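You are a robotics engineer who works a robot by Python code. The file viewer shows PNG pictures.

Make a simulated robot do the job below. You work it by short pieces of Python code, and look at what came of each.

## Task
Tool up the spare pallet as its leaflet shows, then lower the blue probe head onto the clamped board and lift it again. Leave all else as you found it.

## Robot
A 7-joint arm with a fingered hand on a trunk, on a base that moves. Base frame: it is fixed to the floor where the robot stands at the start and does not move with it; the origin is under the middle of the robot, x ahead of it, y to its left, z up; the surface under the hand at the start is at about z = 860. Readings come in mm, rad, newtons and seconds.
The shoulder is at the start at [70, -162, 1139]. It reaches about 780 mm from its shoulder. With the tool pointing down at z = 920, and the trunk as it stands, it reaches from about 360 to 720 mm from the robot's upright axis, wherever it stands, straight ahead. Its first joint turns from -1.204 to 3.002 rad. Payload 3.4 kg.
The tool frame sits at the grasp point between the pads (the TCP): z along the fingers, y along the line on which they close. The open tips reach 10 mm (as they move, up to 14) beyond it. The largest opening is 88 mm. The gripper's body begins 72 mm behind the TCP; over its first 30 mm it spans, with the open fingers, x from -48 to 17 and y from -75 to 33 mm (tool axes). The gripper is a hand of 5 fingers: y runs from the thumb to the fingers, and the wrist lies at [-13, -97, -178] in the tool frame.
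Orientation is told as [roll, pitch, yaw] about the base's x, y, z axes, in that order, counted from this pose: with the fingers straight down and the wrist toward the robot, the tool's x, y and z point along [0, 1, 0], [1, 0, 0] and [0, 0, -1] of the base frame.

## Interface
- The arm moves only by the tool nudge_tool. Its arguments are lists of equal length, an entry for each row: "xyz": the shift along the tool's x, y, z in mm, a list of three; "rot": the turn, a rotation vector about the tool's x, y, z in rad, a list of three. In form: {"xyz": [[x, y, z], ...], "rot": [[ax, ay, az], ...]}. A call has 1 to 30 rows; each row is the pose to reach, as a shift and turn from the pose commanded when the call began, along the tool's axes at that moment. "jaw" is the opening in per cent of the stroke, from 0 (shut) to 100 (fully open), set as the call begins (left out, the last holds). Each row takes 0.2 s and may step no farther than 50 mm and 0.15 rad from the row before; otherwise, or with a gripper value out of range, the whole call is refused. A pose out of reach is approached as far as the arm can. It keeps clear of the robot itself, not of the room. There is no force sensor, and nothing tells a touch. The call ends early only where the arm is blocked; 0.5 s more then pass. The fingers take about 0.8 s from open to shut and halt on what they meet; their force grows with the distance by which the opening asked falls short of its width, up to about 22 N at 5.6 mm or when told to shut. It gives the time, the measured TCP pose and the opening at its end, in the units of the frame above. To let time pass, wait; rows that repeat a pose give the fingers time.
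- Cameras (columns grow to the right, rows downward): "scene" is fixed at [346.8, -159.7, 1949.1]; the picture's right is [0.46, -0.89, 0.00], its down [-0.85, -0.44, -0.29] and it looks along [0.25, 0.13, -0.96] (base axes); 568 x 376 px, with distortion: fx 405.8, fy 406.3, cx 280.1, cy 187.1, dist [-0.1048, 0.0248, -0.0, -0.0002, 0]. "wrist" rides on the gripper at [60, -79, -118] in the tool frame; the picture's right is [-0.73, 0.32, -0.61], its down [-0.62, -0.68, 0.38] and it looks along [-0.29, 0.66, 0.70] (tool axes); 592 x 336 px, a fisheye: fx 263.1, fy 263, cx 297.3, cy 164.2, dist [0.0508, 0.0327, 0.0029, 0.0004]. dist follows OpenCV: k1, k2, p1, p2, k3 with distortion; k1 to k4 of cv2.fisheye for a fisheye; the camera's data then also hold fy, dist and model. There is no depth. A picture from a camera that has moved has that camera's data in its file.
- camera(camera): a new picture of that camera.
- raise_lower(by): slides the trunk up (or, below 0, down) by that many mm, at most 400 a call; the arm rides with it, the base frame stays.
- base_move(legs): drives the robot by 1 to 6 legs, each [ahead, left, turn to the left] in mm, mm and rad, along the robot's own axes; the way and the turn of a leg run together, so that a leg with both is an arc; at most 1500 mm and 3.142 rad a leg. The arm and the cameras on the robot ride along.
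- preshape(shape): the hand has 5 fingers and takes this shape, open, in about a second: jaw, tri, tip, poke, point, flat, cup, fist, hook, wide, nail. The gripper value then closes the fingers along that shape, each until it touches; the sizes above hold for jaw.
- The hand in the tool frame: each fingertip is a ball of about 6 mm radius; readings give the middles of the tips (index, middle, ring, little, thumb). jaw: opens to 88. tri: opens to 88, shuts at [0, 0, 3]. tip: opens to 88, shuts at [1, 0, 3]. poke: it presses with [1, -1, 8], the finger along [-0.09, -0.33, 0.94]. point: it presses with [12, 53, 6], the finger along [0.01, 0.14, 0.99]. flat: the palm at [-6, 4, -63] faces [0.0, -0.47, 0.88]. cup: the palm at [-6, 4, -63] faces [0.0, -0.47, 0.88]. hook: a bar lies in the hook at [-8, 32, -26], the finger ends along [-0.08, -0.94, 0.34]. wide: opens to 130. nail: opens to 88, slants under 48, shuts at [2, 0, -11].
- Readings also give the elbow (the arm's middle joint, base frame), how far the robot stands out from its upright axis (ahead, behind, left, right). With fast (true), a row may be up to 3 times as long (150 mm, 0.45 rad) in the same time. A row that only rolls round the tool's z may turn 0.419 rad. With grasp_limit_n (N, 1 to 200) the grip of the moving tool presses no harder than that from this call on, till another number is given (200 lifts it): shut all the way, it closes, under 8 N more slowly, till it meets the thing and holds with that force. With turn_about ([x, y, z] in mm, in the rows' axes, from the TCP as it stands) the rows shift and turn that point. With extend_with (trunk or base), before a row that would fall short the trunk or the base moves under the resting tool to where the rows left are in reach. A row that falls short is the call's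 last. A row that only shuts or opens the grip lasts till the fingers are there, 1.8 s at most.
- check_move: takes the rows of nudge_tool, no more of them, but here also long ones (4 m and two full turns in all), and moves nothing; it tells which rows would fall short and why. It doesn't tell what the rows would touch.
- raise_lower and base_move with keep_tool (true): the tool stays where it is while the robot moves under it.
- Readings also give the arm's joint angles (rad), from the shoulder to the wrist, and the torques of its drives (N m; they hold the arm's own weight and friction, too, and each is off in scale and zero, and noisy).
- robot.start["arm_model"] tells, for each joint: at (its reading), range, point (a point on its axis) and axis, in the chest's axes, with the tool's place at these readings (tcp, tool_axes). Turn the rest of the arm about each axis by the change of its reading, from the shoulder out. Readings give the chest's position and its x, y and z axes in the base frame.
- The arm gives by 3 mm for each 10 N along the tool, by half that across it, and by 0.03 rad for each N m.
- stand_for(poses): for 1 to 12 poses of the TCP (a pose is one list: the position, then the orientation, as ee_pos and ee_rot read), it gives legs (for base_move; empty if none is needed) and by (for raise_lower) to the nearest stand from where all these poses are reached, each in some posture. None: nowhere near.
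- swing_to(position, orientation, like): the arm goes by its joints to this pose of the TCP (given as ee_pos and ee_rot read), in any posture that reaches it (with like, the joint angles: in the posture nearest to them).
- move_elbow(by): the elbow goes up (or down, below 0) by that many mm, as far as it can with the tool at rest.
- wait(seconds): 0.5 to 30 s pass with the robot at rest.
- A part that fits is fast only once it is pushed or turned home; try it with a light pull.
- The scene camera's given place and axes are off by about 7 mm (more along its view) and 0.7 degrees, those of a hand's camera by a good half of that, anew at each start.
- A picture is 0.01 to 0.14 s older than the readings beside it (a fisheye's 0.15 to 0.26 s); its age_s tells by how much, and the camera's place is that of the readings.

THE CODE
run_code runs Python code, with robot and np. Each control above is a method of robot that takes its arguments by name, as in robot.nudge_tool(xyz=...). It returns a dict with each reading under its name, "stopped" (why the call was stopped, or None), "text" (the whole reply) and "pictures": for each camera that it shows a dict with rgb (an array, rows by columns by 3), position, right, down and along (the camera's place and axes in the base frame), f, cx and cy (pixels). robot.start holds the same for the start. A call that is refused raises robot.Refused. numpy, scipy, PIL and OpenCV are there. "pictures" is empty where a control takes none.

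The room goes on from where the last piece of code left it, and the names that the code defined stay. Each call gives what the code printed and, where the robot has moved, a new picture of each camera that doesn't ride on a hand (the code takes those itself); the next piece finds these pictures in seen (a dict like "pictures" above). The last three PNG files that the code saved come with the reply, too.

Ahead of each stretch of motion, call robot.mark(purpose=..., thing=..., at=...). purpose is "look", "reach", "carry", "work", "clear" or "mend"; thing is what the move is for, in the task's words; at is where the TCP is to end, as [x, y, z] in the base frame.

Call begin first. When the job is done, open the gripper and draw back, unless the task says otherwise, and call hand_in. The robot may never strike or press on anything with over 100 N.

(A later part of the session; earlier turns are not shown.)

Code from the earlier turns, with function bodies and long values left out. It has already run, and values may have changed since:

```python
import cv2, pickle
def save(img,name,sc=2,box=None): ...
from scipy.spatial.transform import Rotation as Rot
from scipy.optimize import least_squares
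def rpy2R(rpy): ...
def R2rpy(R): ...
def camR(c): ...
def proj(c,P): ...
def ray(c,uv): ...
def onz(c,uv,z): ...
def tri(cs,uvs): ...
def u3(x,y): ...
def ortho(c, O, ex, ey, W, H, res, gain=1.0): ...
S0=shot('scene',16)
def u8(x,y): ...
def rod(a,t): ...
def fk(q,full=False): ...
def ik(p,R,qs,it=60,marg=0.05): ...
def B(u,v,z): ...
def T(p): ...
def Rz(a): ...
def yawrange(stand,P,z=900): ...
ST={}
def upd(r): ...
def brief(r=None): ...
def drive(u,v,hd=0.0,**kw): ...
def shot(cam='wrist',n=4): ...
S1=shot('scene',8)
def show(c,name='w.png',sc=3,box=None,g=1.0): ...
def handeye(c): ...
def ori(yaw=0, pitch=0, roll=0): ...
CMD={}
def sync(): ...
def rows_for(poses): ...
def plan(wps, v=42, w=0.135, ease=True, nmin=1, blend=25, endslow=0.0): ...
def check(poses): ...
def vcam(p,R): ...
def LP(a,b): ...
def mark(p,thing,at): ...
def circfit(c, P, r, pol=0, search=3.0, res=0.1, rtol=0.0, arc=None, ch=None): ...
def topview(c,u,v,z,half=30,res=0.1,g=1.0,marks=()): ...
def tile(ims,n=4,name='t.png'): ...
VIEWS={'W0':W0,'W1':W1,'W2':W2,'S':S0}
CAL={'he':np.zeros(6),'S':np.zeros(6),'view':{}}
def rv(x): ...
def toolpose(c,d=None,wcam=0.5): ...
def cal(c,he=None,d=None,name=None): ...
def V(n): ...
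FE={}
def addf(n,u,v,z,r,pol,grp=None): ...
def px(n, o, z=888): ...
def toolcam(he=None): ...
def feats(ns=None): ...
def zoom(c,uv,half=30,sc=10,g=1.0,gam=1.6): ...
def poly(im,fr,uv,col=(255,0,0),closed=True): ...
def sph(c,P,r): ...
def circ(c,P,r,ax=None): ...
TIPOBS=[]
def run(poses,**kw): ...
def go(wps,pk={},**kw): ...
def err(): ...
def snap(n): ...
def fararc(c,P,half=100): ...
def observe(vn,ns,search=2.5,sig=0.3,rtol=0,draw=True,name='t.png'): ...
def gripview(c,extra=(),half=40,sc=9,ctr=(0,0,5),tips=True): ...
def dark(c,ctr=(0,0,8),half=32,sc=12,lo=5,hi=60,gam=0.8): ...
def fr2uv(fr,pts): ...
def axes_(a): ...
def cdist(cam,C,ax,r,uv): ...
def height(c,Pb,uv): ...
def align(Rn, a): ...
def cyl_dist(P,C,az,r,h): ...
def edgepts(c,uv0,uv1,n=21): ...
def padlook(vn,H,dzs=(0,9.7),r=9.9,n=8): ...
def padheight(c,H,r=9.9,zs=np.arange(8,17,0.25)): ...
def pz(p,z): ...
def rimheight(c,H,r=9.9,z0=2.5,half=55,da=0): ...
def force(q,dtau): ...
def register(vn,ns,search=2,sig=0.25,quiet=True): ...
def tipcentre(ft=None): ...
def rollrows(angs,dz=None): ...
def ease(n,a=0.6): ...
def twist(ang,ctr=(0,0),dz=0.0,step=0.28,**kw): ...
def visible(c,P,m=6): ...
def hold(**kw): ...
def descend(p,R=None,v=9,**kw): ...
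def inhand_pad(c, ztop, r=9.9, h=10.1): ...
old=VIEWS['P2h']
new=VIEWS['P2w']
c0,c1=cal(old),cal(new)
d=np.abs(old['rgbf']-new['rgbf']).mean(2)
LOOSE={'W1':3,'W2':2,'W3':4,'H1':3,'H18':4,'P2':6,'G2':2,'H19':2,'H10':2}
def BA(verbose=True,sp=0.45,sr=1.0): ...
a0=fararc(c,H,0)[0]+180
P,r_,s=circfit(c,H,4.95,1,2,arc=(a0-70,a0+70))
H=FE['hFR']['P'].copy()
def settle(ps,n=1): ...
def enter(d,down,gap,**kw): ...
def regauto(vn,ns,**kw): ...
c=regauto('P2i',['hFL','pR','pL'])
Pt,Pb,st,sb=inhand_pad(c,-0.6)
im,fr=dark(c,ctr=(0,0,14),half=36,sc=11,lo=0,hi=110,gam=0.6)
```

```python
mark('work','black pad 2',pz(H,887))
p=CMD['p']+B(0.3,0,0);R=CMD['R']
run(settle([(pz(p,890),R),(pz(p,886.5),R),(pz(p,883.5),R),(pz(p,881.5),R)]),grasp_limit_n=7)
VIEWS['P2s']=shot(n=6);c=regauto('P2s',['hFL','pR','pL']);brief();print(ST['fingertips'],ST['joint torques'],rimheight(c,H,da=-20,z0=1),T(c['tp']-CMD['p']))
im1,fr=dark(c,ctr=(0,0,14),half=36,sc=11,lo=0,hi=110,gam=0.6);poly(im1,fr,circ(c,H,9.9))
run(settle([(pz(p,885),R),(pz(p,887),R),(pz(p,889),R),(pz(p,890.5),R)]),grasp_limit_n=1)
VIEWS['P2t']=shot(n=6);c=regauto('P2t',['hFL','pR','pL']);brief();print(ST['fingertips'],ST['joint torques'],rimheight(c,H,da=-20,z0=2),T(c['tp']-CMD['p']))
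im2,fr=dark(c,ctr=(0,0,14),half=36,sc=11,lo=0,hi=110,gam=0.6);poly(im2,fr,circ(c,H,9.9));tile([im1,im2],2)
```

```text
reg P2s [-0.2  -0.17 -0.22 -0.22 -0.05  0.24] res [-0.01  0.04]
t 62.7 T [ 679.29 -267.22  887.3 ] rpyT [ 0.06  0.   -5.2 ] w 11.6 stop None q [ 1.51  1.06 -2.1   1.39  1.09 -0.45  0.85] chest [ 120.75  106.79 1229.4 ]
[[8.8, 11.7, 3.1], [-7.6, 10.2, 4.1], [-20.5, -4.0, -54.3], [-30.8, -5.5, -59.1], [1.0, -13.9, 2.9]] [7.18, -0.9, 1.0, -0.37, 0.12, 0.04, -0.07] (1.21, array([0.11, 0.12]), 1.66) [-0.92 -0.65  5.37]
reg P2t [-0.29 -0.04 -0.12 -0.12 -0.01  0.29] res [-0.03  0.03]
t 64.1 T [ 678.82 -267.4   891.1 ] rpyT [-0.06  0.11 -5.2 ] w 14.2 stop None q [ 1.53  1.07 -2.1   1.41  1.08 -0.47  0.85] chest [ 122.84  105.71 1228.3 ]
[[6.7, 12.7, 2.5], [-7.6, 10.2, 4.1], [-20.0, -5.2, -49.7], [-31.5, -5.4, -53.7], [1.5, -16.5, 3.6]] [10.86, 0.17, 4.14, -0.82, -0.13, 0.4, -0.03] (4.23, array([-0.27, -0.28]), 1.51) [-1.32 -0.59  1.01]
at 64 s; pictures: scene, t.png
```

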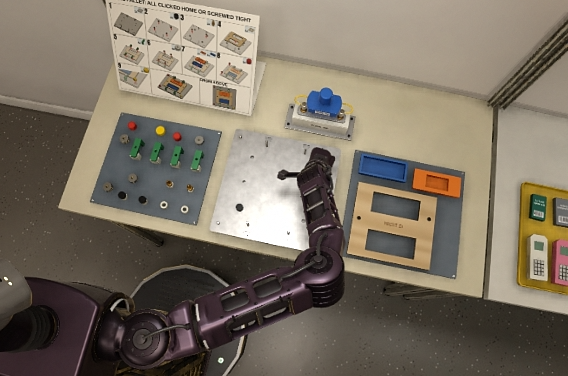

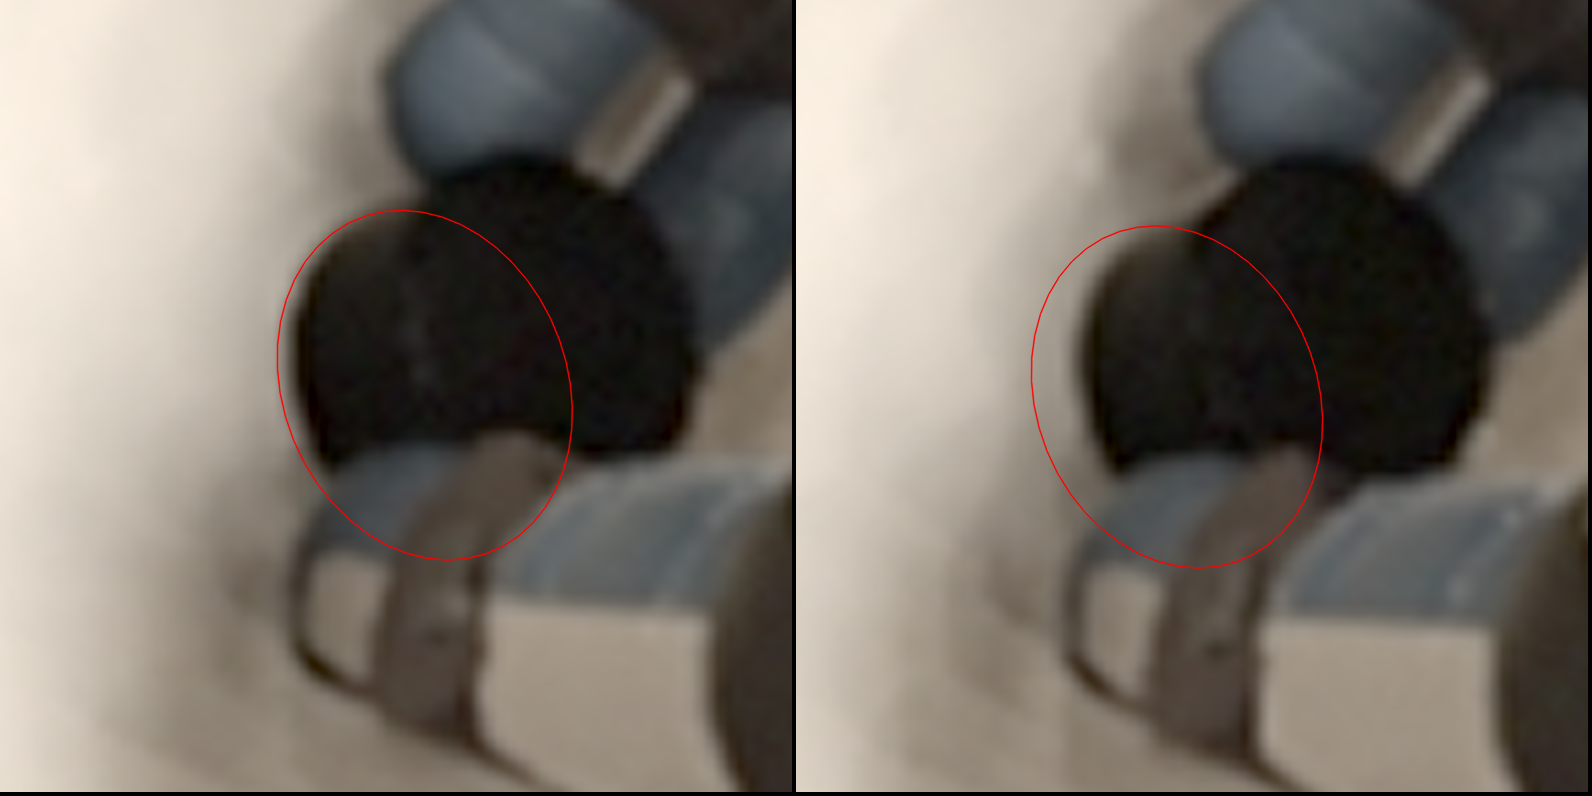

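```python
p=CMD['p'].copy();R=CMD['R']
run([(pz(p,887),R),(pz(p,884),R)],grasp_limit_n=5)
mark('clear','black pad 2',pz(p,925))
run([(pz(p,886),R),(pz(p,888),R),(pz(p,897),R)],jaw=38)
def gos(wps,pk={},n=1,**kw):
    ps=settle(plan(wps,**pk),n);t=check(ps)
    if 'would fall short' in t: print(t);raise RuntimeError('short')
    return run(ps,**kw)
g=FE['b2']['P'];R1=ori(25)
mark('reach','black pad 3',g)
gos([(pz(p,935)+B(-12,10,0),R),(pz(g,938)+B(12,-45,0),R1),(pz(g,920),R1),(pz(g,905),R1)],pk=dict(blend=16))
brief();c=snap('P3');show(c)
ns=[n for n in['b2','b1','n3','n2','g1','g2'] if visible(c,FE[n]['P'],3) or n=='b2']
ims=observe('P3',ns,sig=0.22);BA();tile(ims,4)
c=V('P3');print(T(c['tp']),T(CMD['p']),T(FE['b2']['P']))
```

```text
t 69.4 T [487.06 174.9  905.6 ] rpyT [-0.06  0.06 24.88] w 31.3 stop None q [ 1.52  0.21 -2.12  2.21  0.5  -1.3   1.89] chest [ 122.74  108.01 1227.  ]
P3 b2 d [-1.07 -0.99] r 9.9 s 1.47
P3 b1 d [-1.01 -1.18] r 9.9 s 1.8
P3 n3 d [-1.21 -1.01] r 12.7 s 1.08
P3 n2 d [-0.98 -1.17] r 12.7 s 0.92
P3 g1 d [-2.12 -0.91] r 3.0 s 1.71
he [ 1.92  1.99  0.74 -2.63 -5.54 -1.06] sd [0.37 0.4  0.51 1.33 1.22 1.49]
bad {'tips': 0.49} last P3 [ 0.2   0.4   0.38  0.1  -0.28 -0.21]
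[487.43 174.61 905.76] [487.04 173.81 905.  ] [486.49 173.16 887.96]
at 69 s; pictures: scene, w.png, t.png
```

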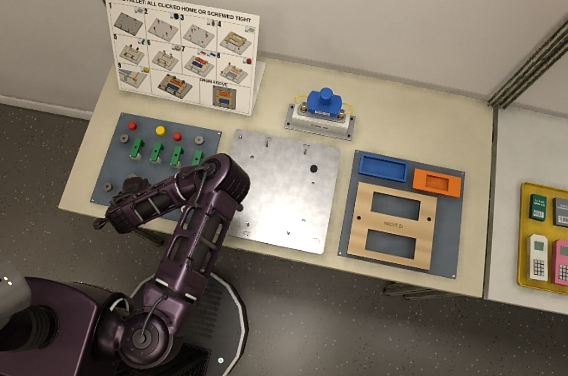

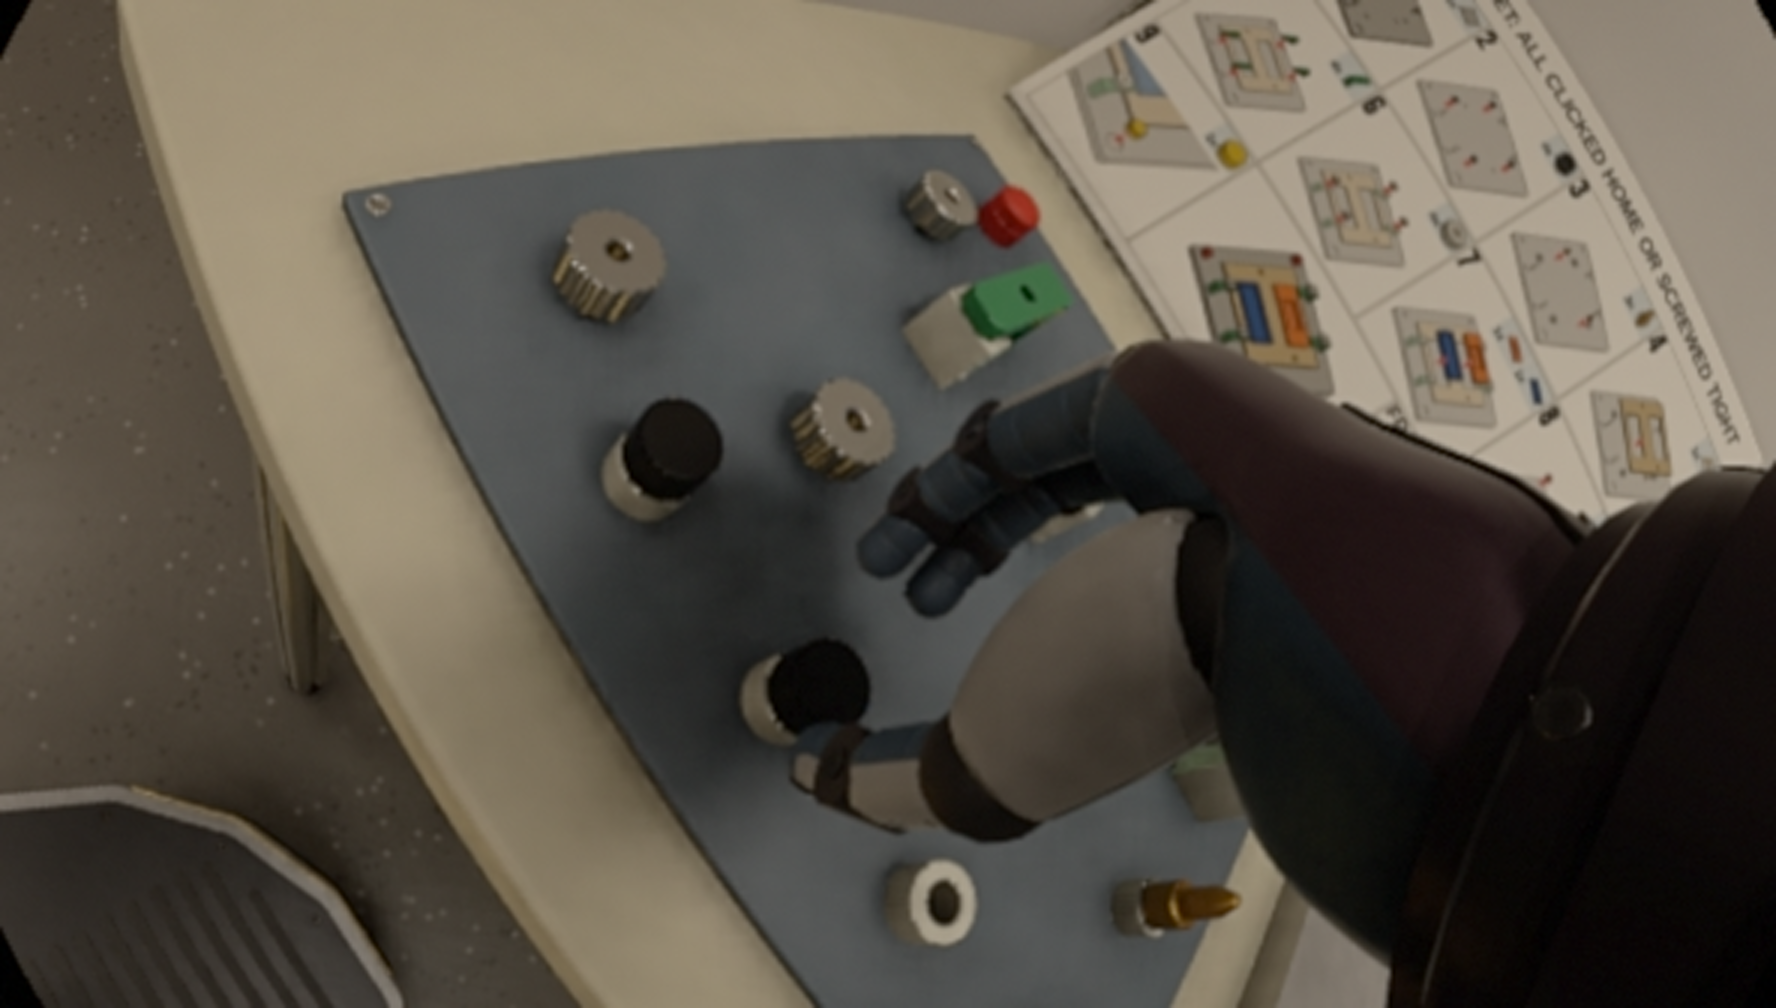

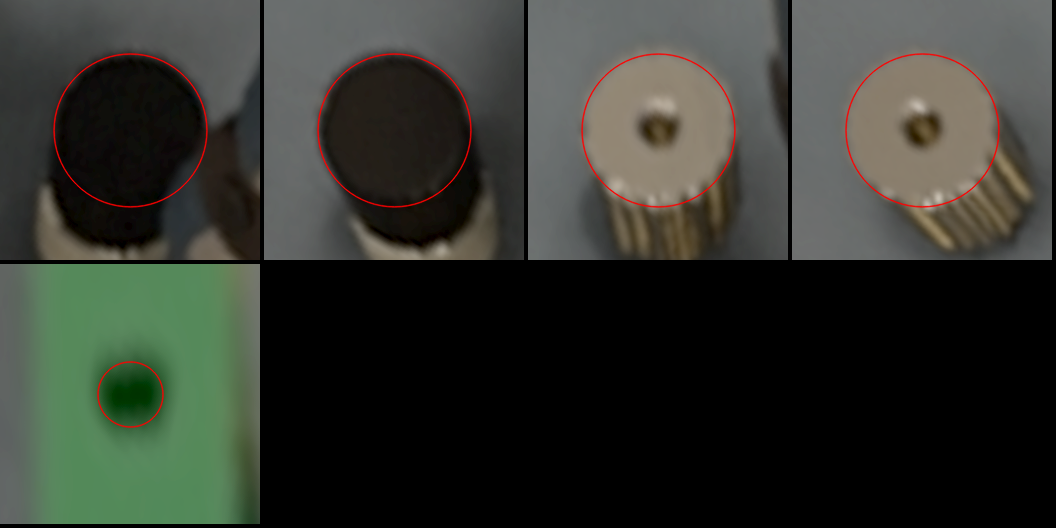

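```python
c=V('P3');R=CMD['R'];bias=c['tp']-CMD['p'];g=FE['b2']['P']-R@np.array([0.6,0,0])
descend(g-bias*[0.7,0.7,0]+[0,0,-0.6])
hold(jaw=0,grasp_limit_n=5);brief();print(tipcentre());zt=ST['ee_pos'][2]-FE['b2']['P'][2]
H=FE['hNR']['P'].copy();R2=ori(70);ph=pz(H-R2@np.array([0.8,-0.5,0]),903)
mark('carry','black pad 3',pz(H,888))
p=CMD['p']
gos([(p+[0,0,22],R),(p+B(10,-25,58),R),(pz(ph+B(0,45,0),946),R2),(pz(ph,922),R2),(ph,R2)],pk=dict(v=40,blend=14),n=2)
brief();print(ST['fingertips'],tipcentre(),zt)
VIEWS['P3h']=shot(n=8);c=V('P3h');show(c)
im,fr=dark(c,ctr=(0,0,14),half=36,sc=11,lo=0,hi=110,gam=0.6);poly(im,fr,circ(c,H,5));tile([im],1)
for a in (2.4,2.8,3.2,-0.4,-0.8,-1.2):
    print(a,check(rollrows(np.linspace(0,a,12)[1:],np.full(11,-15.))).split('\n')[0][:160])
```

```text
t 72.2 T [485.7 173.3 887.6] rpyT [ 0.    0.   25.11] w 11.7 stop None q [ 1.48  0.22 -2.15  2.18  0.45 -1.29  1.89] chest [ 122.57  108.16 1226.9 ]
(array([ 1.46, -0.19]), np.float64(14.50579307048284))
t 75.7 T [ 529.2  -269.03  903.  ] rpyT [-0.23  0.17 70.03] w 12.3 stop None q [ 1.52  1.38 -2.03  1.46  2.38 -0.92 -1.57] chest [ 121.92  105.75 1225.  ]
[[7.3, 11.8, 4.0], [-7.0, 11.8, 3.1], [-21.2, -3.2, -52.5], [-31.0, -5.9, -57.5], [-0.2, -14.6, 2.6]] (array([ 0.15, -0.43]), np.float64(14.17023219188383)) -0.3553118417910355
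2.4 every row is in reach
2.8 every row is in reach
3.2 would fall short: row 11 (row 11: joint 3, 6 at its end (1 is at the shoulder); short by 2.0 mm and 1.85 rad; another posture of the arm reaches the last pose; 
-0.4 every row is in reach
-0.8 every row is in reach
-1.2 every row is in reach
at 76 s; pictures: scene, w.png, t.png
```

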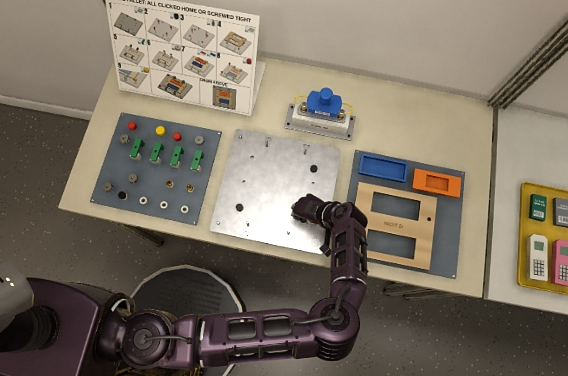

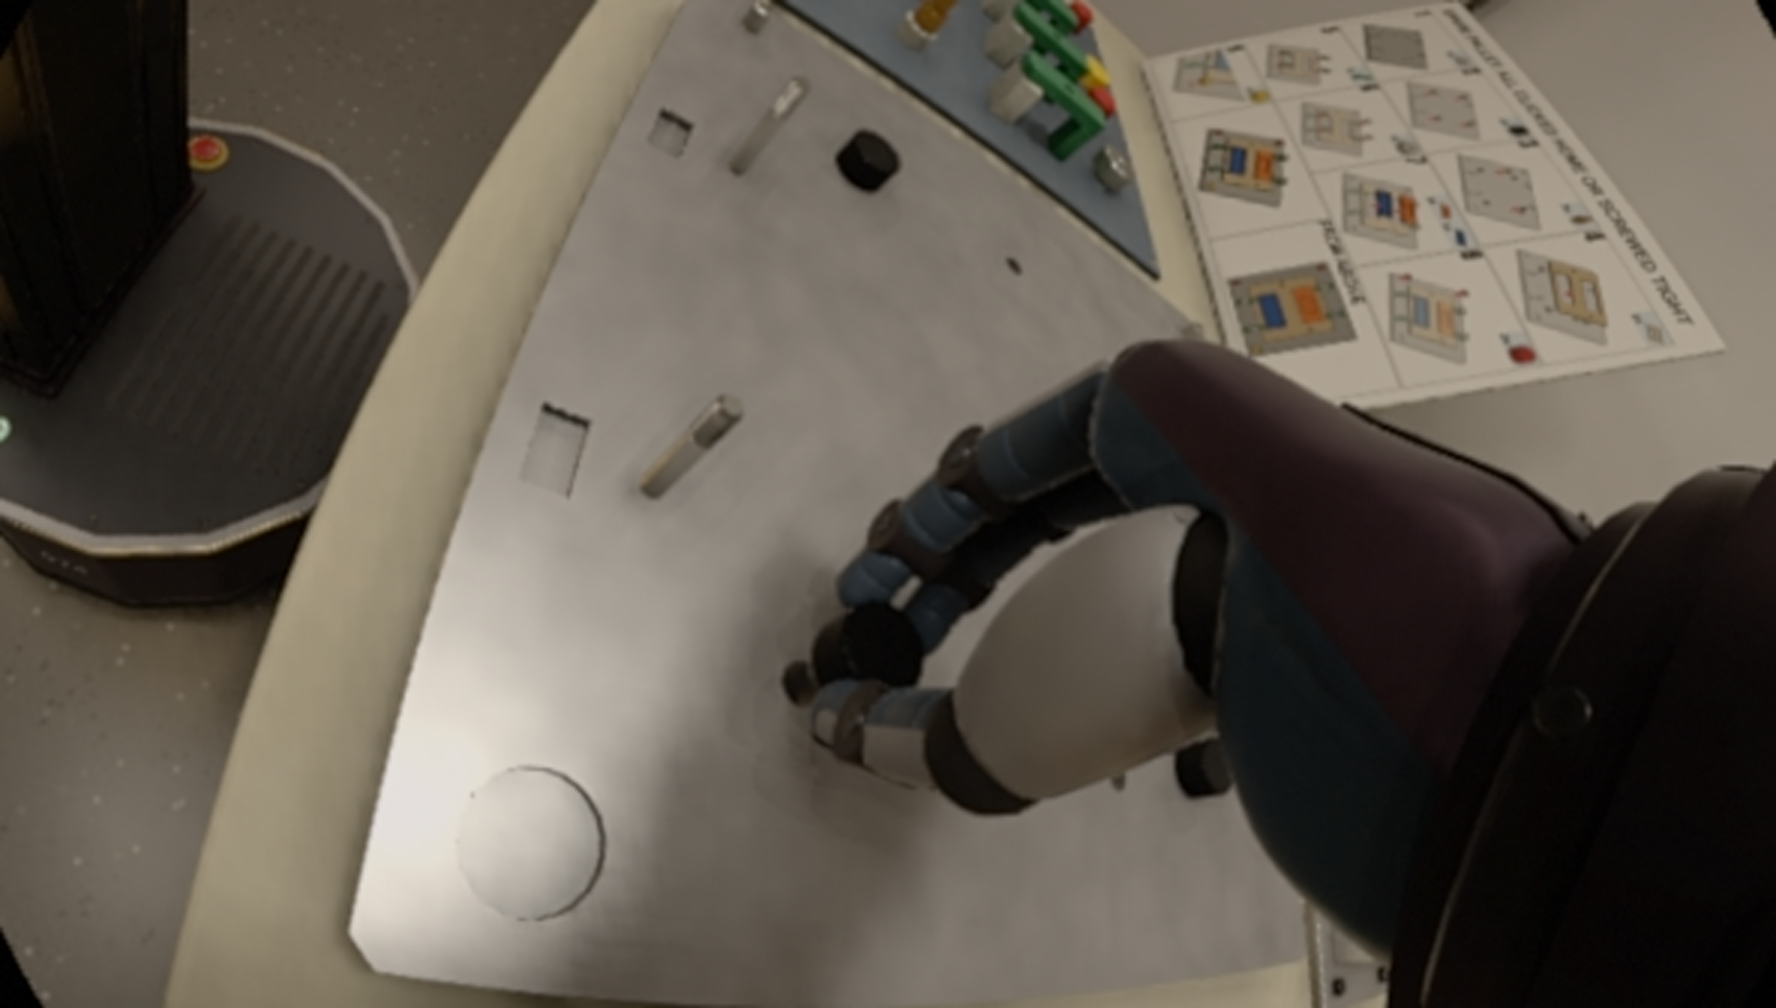

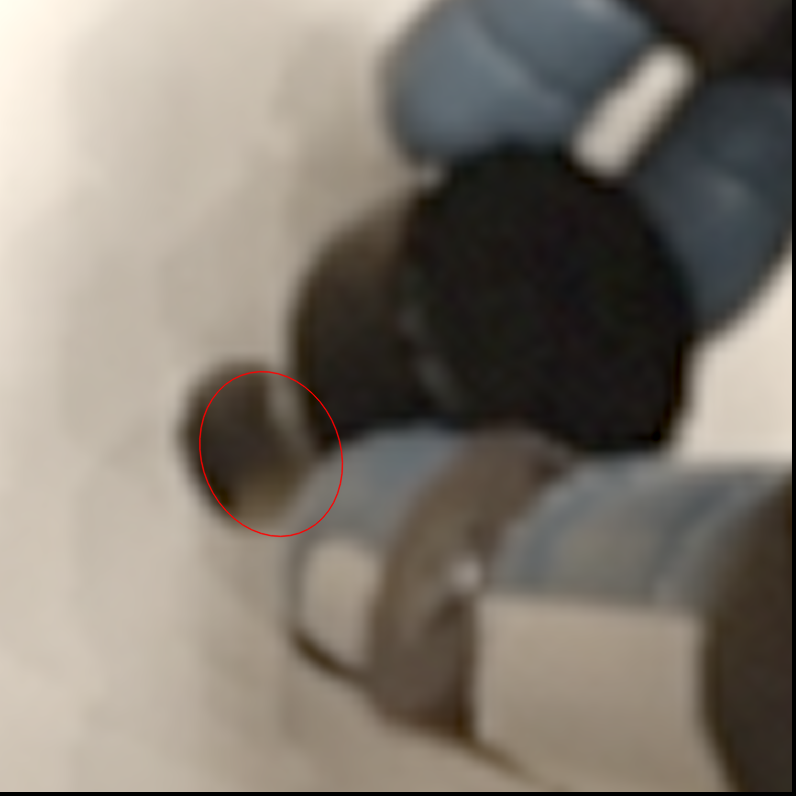

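```python
c=V('P3h');zp=FE['hNL']['P'][2]
Py=onz(c,u3(530,843),zp)[0];P,r_,s=circfit(c,Py,13,0,2,rtol=1.5);print('recess',T(P),r_,s)
addf('yrec',*T(P),r_,0,'pal')
ims=observe('P3h',['yrec','pL'],sig=0.25)
a0=fararc(c,H,0)[0]+180
P,r_,s=circfit(c,H,4.95,1,2.5,arc=(a0-85,a0+85));FE['hNR']['obs']['P3h']=(proj(c,P)[0],0.25);print(T(P-H))
BA();c=V('P3h');H=FE['hNR']['P'].copy();feats(['hNR','yrec','hNL'])
Pt,Pb,st,sb=inhand_pad(c,-0.4);print('top',T(Pt-H),st,'bot',T(Pb-H),sb,'tp-cmd',T(c['tp']-CMD['p']))
H1_=FE['hNL']['P'];print('pad1',padheight(c,H1_),rimheight(c,H1_,z0=0.5))
im,fr=zoom(c,proj(c,H1_+[0,0,5])[0],20,18);im0=im.copy()
for dz in(0,10): poly(im,fr,circ(c,H1_+[0,0,dz],10))
tile([im0,im],2)
```

```text
recess [ 477.38 -312.11  876.79] 13.375 1.6358473
P3h yrec d [0.01 0.01] r 13.38 s 1.64
P3h pL d [-1.37 -1.15] r 3.9 s 1.55
[-1.34  0.23  0.  ]
he [ 1.89  1.97  0.75 -2.75 -5.37 -0.63] sd [0.37 0.39 0.5  1.27 1.2  1.43]
bad {'tips': 0.49} last P3h [ 0.38  0.04  0.38  0.25 -0.07 -0.03]
hNR [ 528.42 -269.16  876.64] r 4.95 sd [0.45 0.43 0.55]
yrec [ 477.9  -312.14  876.63] r 13.38 sd [0.49 0.49 0.55]
hNL [525.48 -93.56 876.65] r 4.95 sd [0.39 0.36 0.54]
top [ 1.01  1.51 27.68] 1.4002991 bot [ 1.15  0.89 17.58] 1.4887419 tp-cmd [-0.49  0.37  0.92]
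pad1 (np.float64(11.03), array([-0.35,  0.12]), np.float32(1.83)) (1.83, array([-0.79,  0.28]), 2.02)
at 76 s; pictures: t.png
```

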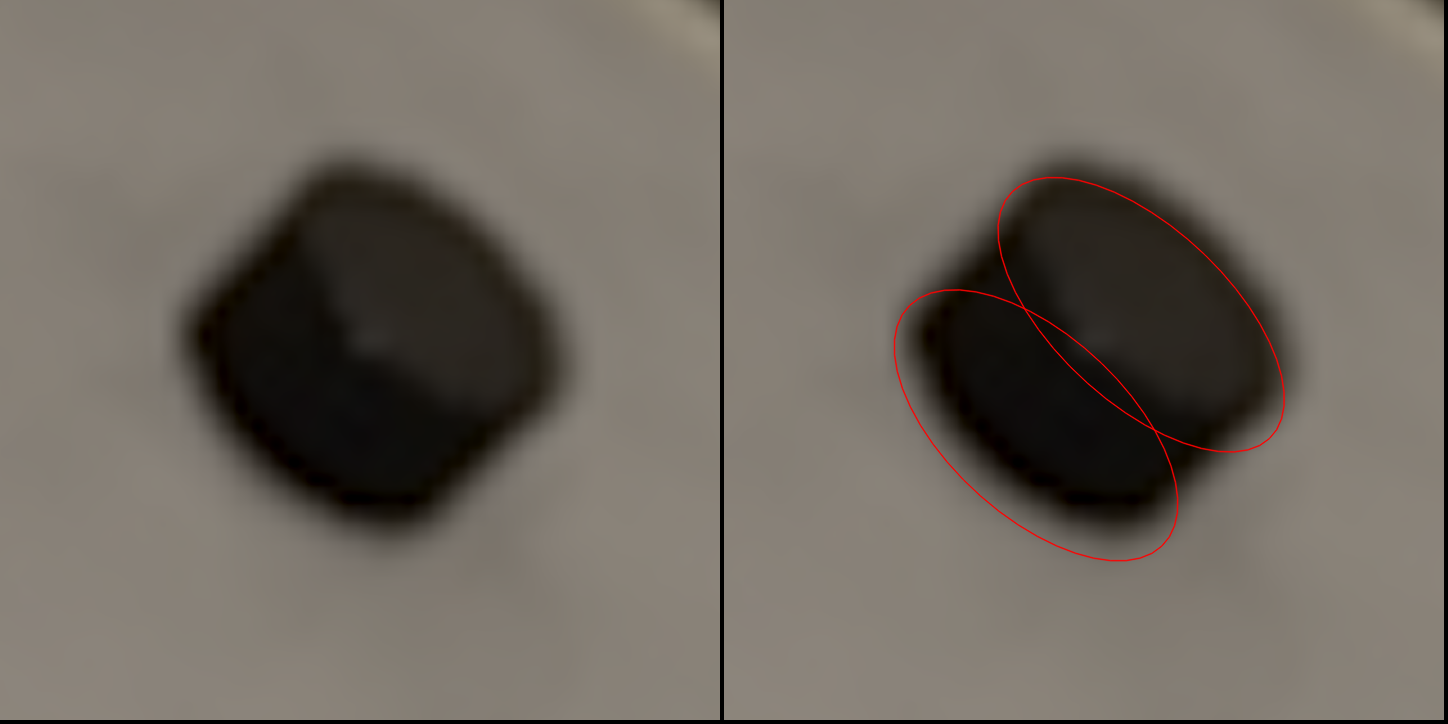

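```python
enter(B(-1.2,-0.6,0),10,6)
VIEWS['P3i']=shot(n=6);c=regauto('P3i',['yrec','pL']);brief()
Pt,Pb,st,sb=inhand_pad(c,-0.4);print('top',T(Pt-H),st,'bot',T(Pb-H),sb,'tp-cmd',T(c['tp']-CMD['p']))
im,fr=dark(c,ctr=(0,0,14),half=36,sc=11,lo=0,hi=110,gam=0.6);poly(im,fr,circ(c,H,5),(0,0,255));poly(im,fr,circ(c,Pt,9.9));poly(im,fr,circ(c,Pb,9.9));tile([im],1)
```

```text
reg P3i [-0.14  0.09  0.59  0.61 -0.05  0.45] res [-0.    0.04  0.07 -0.2 ]
t 77.0 T [ 527.8  -270.01  893.6 ] rpyT [-0.34  0.17 69.91] w 12.7 stop None q [ 1.49  1.37 -2.03  1.45  2.4  -0.9  -1.61] chest [ 122.02  105.72 1225.  ]
top [ 0.06  0.79 18.39] 1.2246553 bot [ 0.01 -0.01  8.29] 1.6023849 tp-cmd [-0.28  0.22  1.63]
at 77 s; pictures: scene, t.png
```

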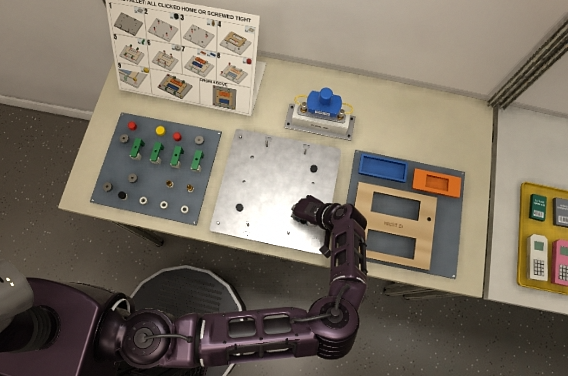

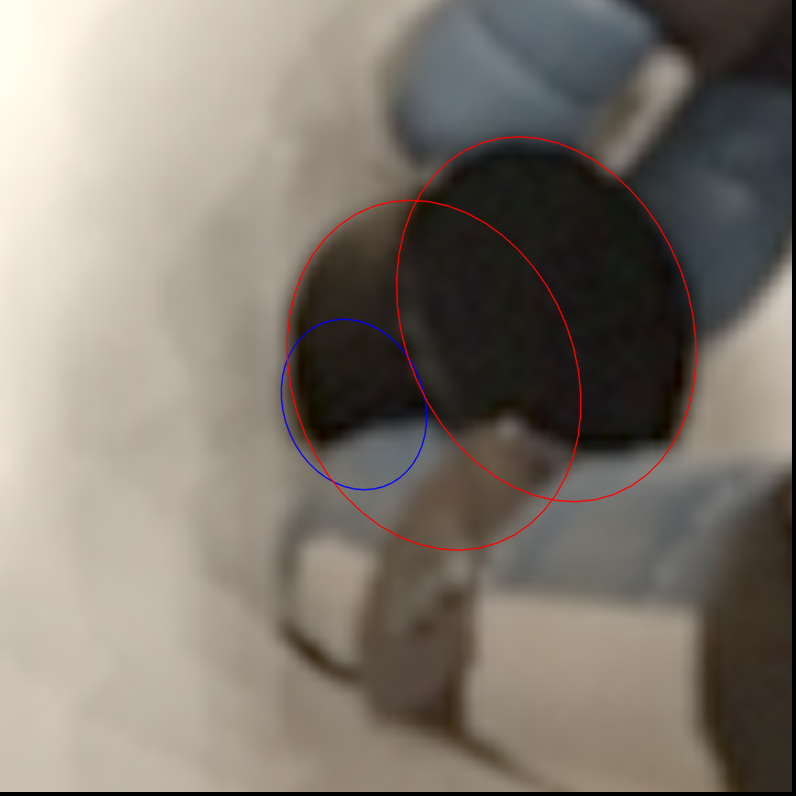

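```python
tc=toolcam()
for nm,pt in [('IP',(835,770)),('MCP',(975,790)),('MCPlow',(1000,842)),('thenar',(1100,680))]:
    d=ray(tc,u3(*pt))[0];print(nm,[(tc['position']+d*(x-tc['position'][0])/d[0]).round(0) for x in(0,8)])
mark('work','black pad 3',pz(H,887))
p=CMD['p'].copy();R=CMD['R']
run(settle([(pz(p,889),R),(pz(p,886),R),(pz(p,884),R)]),grasp_limit_n=7)
def padstate(vn,H,feats_,z0=1):
    VIEWS[vn]=shot(n=6);c=regauto(vn,feats_);brief();print('rim',rimheight(c,H,da=-20,z0=z0),'top',padheight(c,H),'tp',T(c['tp']),'tp-cmd',T(c['tp']-CMD['p']),ST['joint torques'],tipcentre())
    im,fr=dark(c,ctr=(0,0,10),half=32,sc=8,lo=0,hi=110,gam=0.6);poly(im,fr,circ(c,H,9.9));return im
PF=['yrec','pL','hFL','pR']
i1=padstate('P3a',H,PF)
def twist(ang,ctr=(0,0),dz=0.0,step=0.3,n_end=0,**kw):
    n=int(np.ceil(abs(ang)/step+0.9));s=np.r_[ease(n),np.ones(n_end)]
    cpt=np.array([ctr[0],ctr[1],0.]);p0,Rc=CMD['p'].copy(),CMD['R'].copy()
    xyz=[[0,0,float(-dz*x)] for x in s];rot=[[0,0,float(ang*x)] for x in s]
    r=upd(robot.nudge_tool(xyz=xyz,rot=rot,turn_about=cpt.tolist(),**kw))
    Rn=Rc@Rz(ang);CMD['R']=Rn;CMD['p']=p0+Rc@cpt+Rc@np.array([0,0,-dz])-Rn@cpt
    if r['stopped'] or 'out of reach' in r['text']: print('STOPPED/SHORT',r['text']);sync();raise RuntimeError('stopped')
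    return r
twist(2.75,(0.7,-0.3),n_end=1)
i2=padstate('P3b',H,PF);tile([i1,i2],2);show(V('P3b'))
```

```text
IP [array([  0., -26.,  -0.]), array([  8., -32., -16.])]
MCP [array([  0., -34., -39.]), array([  8., -40., -49.])]
MCPlow [array([  0., -43., -47.]), array([  8., -47., -56.])]
thenar [array([  0., -21., -58.]), array([  8., -28., -65.])]
reg P3a [-0.22 -0.63 -0.42 -0.4   0.04  0.39] res [-0.02  0.05 -0.12  0.02]
t 77.9 T [ 529.26 -269.57  886.5 ] rpyT [-0.46  0.11 69.86] w 13.3 stop None q [ 1.46  1.36 -2.03  1.43  2.42 -0.88 -1.63] chest [ 121.83  106.19 1225.1 ]
rim (0.79, array([-0.08,  0.13]), 1.45) top (np.float64(11.17), array([-0.28,  0.46]), np.float32(0.94)) tp [ 528.63 -269.82  886.68] tp-cmd [-0.1   0.05  2.68] [4.98, 0.84, 2.57, -0.9, 0.08, -0.16, -0.06] (array([0.25, 0.11]), np.float64(14.441505426945636))
reg P3b [-0.74  3.08 -1.75 -0.06  0.6   0.7 ] res [-0.1   0.19]
t 80.7 T [ 527.43 -270.22  887.1 ] rpyT [  0.4   -0.06 -87.48] w 11.1 stop None q [ 1.74  1.05 -2.42  1.92  0.97 -1.42  2.61] chest [ 121.77  108.27 1228.1 ]
rim (-0.39, array([-1.15,  0.81]), 1.68) top (np.float64(9.89), array([-0.98,  0.68]), np.float32(0.82)) tp [ 526.94 -266.75  886.39] tp-cmd [-0.34  3.5   2.39] [7.7, -1.62, 1.92, -0.63, -0.1, -0.06, 0.02] (array([-0.44,  0.5 ]), np.float64(13.75914925184421))
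at 81 s; pictures: scene, t.png, w.png
```

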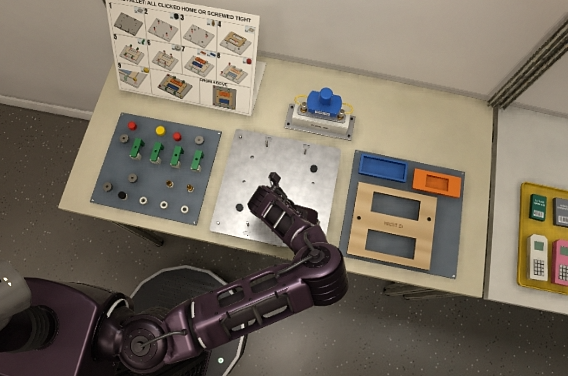

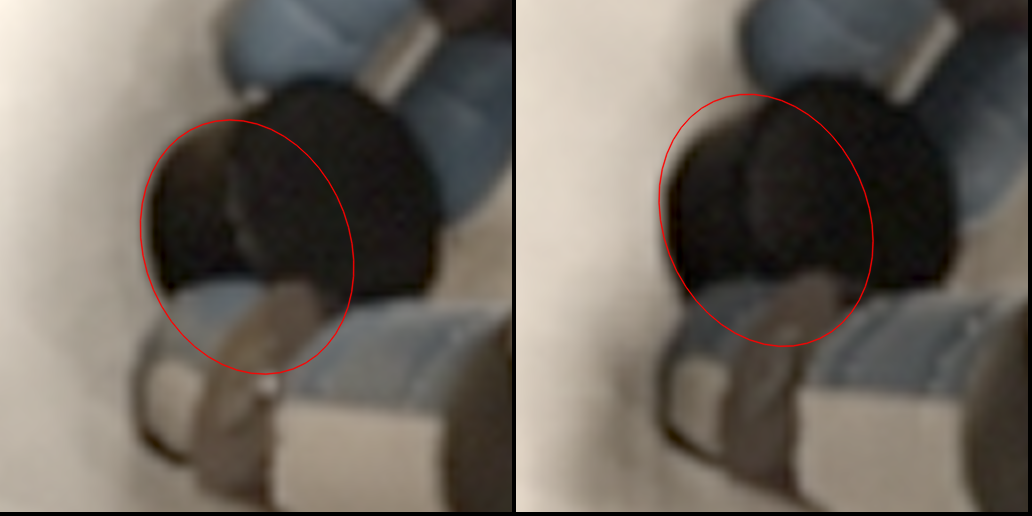

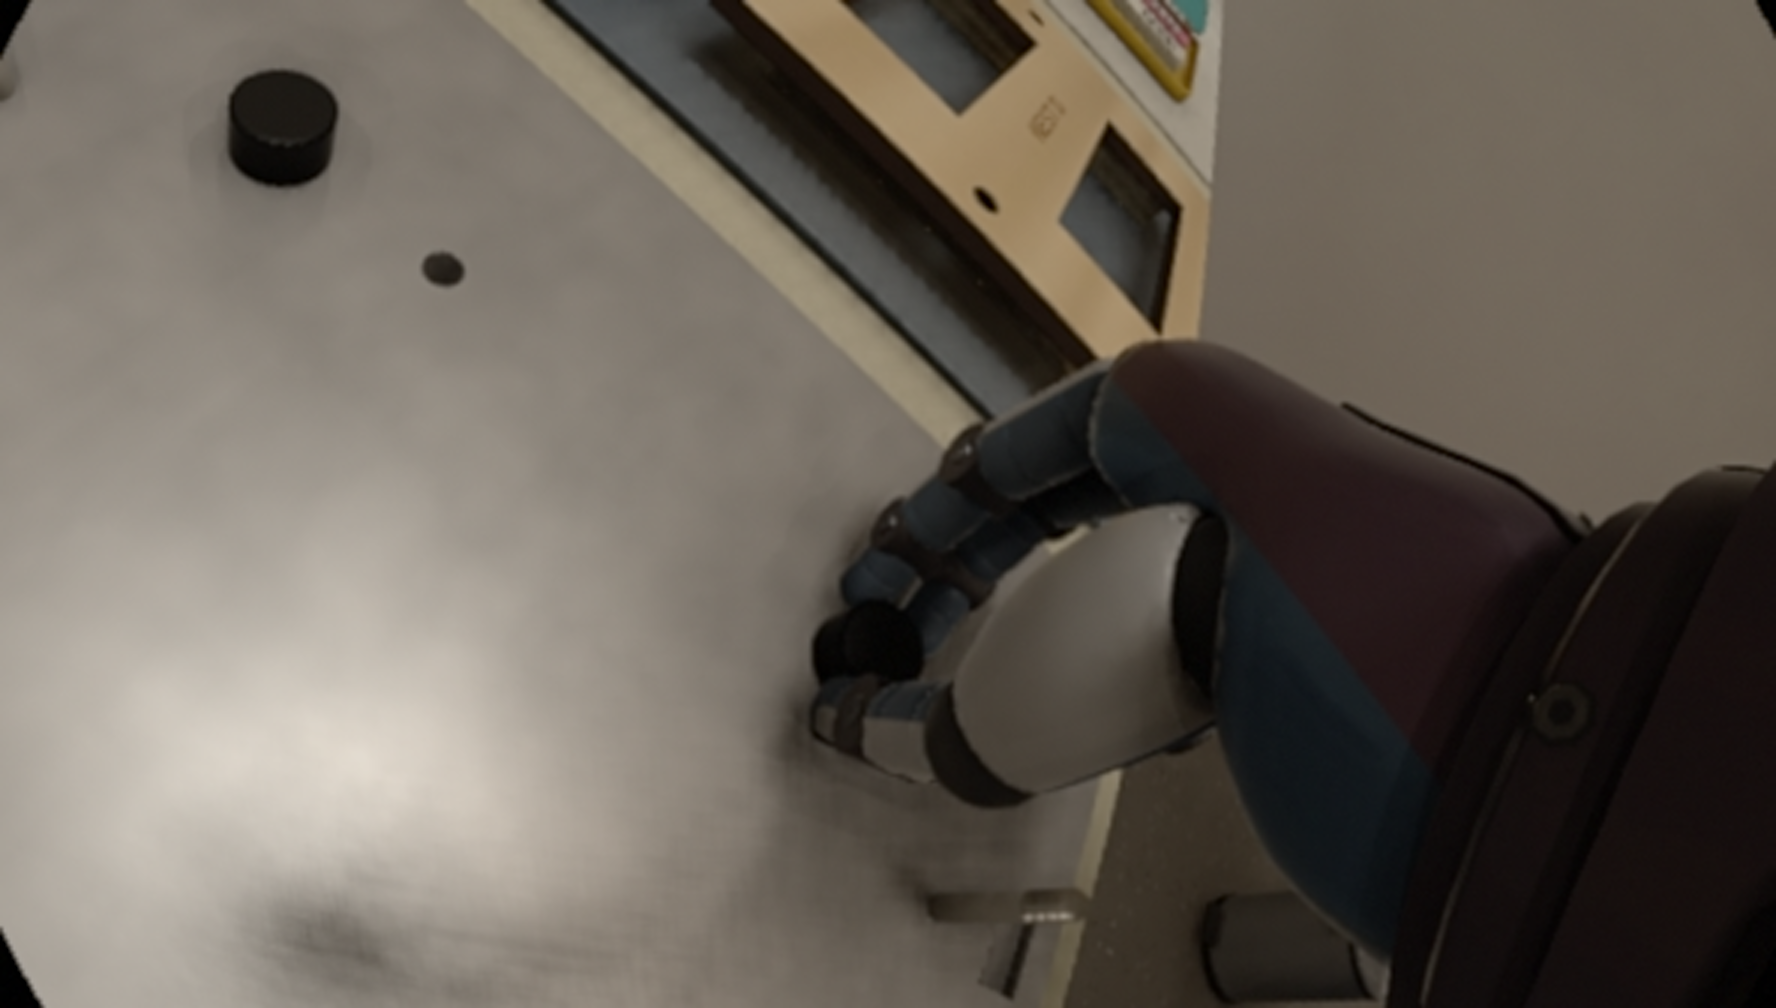

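```python
r=upd(robot.wait(seconds=0.5));VIEWS['P3c']=shot(n=6);brief()
for k in('P3b','P3c'):
    c=cal(VIEWS[k]);f=FE['pR'];P,_,s=circfit(c,f['P'],f['r'],1,6);print(k,T(P-f['P']),s,T(c['position']),padheight(c,FE['hFR']['P']),rimheight(c,FE['hFR']['P'],z0=0.5),rimheight(c,H,da=-20,z0=1))
S2=shot('scene',12)
cs=cal(S1);cs2=cal(S2)
tile([topview(x,605,-185,877,170,0.45) for x in(cs,cs2)],2)
def shift(a,b):
    a=cv2.cvtColor(a,cv2.COLOR_RGB2GRAY).astype(np.float32);b=cv2.cvtColor(b,cv2.COLOR_RGB2GRAY).astype(np.float32)
    M=np.eye(2,3,dtype=np.float32);cc,M=cv2.findTransformECC(a,b,M,cv2.MOTION_TRANSLATION,(3,200,1e-6),None,3);return M[:,2],cc
for nm,(u,v) in {'pegF':(733,-46),'hFL':(676,-91),'studFL':(730,-122),'studFR':(730,-235),'cornerFR':(752,-330),'traycorner':(730,22)}.items():
    s_,cc=shift(topview(cs,u,v,877,14,0.25),topview(cs2,u,v,877,14,0.25));print(nm,'du',-s_[1]*.25,'dv',-s_[0]*.25,cc)
```

```text
t 81.2 T [ 527.31 -270.29  887.2 ] rpyT [  0.4   -0.06 -87.59] w 11.1 stop None q [ 1.74  1.05 -2.42  1.92  0.97 -1.42  2.61] chest [ 121.62  108.11 1228.1 ]
P3b [ 0.73 -4.57  0.  ] 2.171172 [ 584.57 -190.03 1005.62] (np.float64(15.87), array([-1.92, -2.24]), np.float32(2.31)) (5.75, array([-1.92, -2.23]), 2.45) (4.48, array([ 0.2 , -0.14]), 1.69)
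P3c [ 0.38 -1.78  0.  ] 2.2310562 [ 584.59 -190.04 1005.56] (np.float64(13.0), array([-0.51, -0.61]), np.float32(2.33)) (2.97, array([-0.46, -0.56]), 2.51) (4.08, array([ 0.24, -0.17]), 1.75)
pegF du -0.024218043 dv 0.024686567 0.9914343880921641
hFL du -0.006972955 dv 0.01492315 0.9985125899429209
studFL du 0.034605276 dv 0.08107356 0.9425643305496199
studFR du 0.095282875 dv 0.062828384 0.9635330226116212
cornerFR du -0.030677728 dv 0.14573517 0.7086558246365383
traycorner du -0.008957161 dv -0.014367225 0.9997119318964005
at 81 s; pictures: scene, t.png
```

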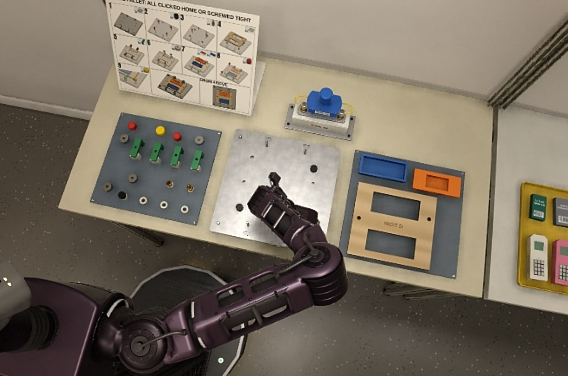

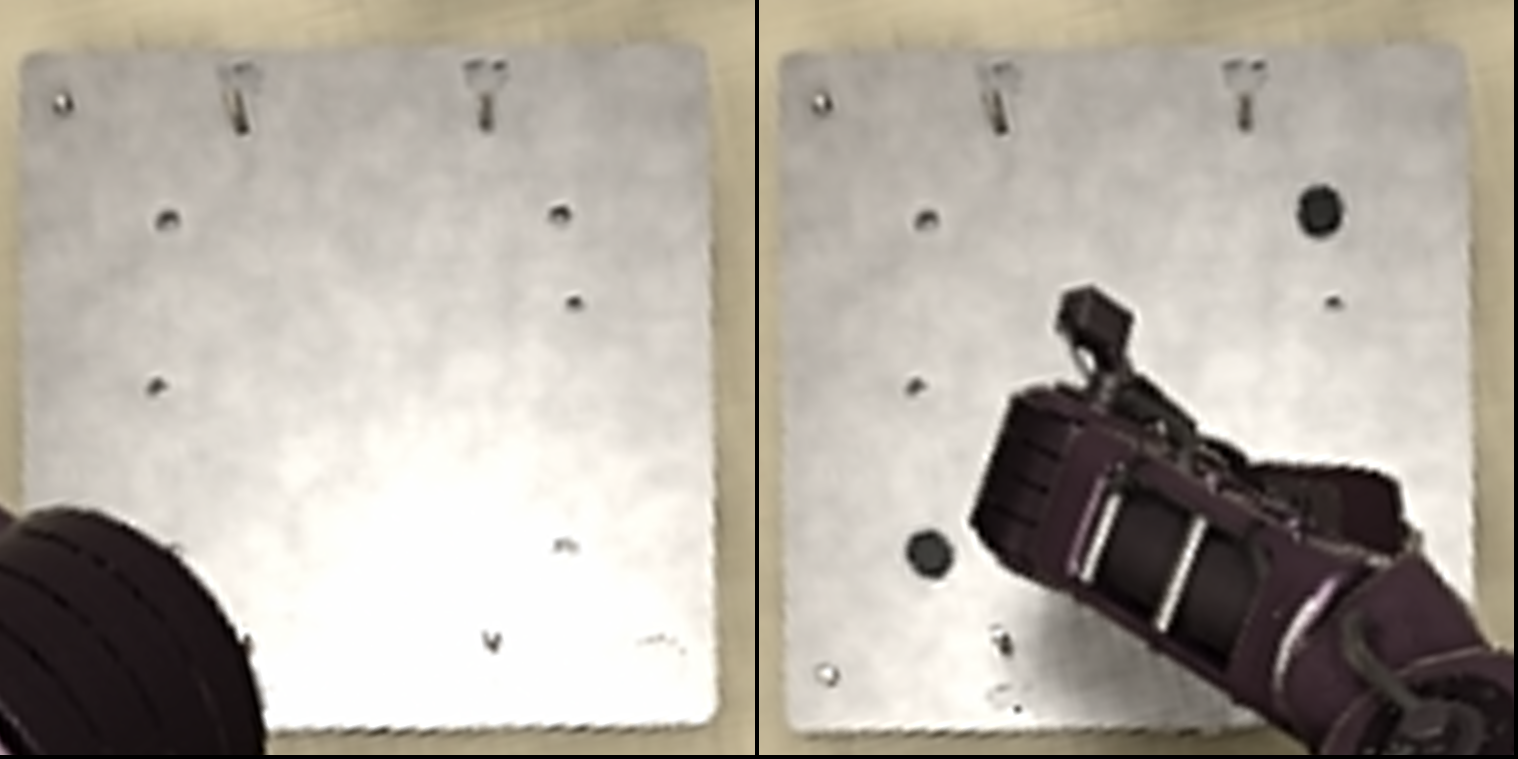

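```python
LOOSE['P3']=2
ims=observe('P3c',['pR'],sig=0.2)
BA();feats(['hNR','pR','hFR','hNL','b1','sl4','b4']);H=FE['hNR']['P'].copy()
for k in('P3a','P3c'):
    c=regauto(k,PF) if k=='P3a' else V(k);print(k,rimheight(c,H,da=-20,z0=1),T(c['tp']),T(np.array(c['ee_pos'])))
c=V('P3c');print('pad2',padheight(c,FE['hFR']['P']),rimheight(c,FE['hFR']['P'],z0=0.5))
H2_=FE['hFR']['P']
im,fr=zoom(c,proj(c,H2_+[0,0,3])[0],28,14,1.2);im0=im.copy()
for dz in(0,10): poly(im,fr,circ(c,H2_+[0,0,dz],10))
tile([im0,im],2)
```

```text
P3c pR d [ 0.4 -1.8] r 3.9 s 2.23
he [ 1.87  1.68  0.64 -3.05 -5.66 -0.54] sd [0.33 0.34 0.46 1.26 1.23 1.54]
bad {'tips': 0.57} last P3c [-0.23  0.54 -0.42 -0.02  0.22  0.28]
hNR [ 528.34 -269.45  876.81] r 4.95 sd [0.41 0.4  0.54]
pR [ 638.49 -274.14  876.81] r 3.9 sd [0.38 0.4  0.54]
hFR [ 678.49 -267.29  876.81] r 4.95 sd [0.47 0.42 0.54]
hNL [525.43 -93.78 876.81] r 4.95 sd [0.36 0.34 0.53]
b1 [485.74 233.19 888.03] r 9.9 sd [0.59 0.66 0.55]
sl4 [488.14  52.66 876.99] r 10.1 sd [0.37 0.47 0.54]
b4 [488.3   52.81 888.06] r 9.9 sd [0.4  0.39 0.55]
reg P3a [-0.24 -0.64 -0.4  -0.37  0.04  0.4 ] res [-0.02  0.05 -0.12  0.01]
P3a (0.79, array([-0.08,  0.13]), 1.45) [ 528.6  -269.82  886.71] [ 529.26 -269.57  886.5 ]
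P3c (2.57, array([-0.35,  0.25]), 1.74) [ 526.63 -269.39  887.79] [ 527.31 -270.29  887.2 ]
pad2 (np.float64(11.45), array([0.09, 0.11]), np.float32(2.33)) (1.34, array([0.1 , 0.13]), 2.51)
at 81 s; pictures: t.png
```

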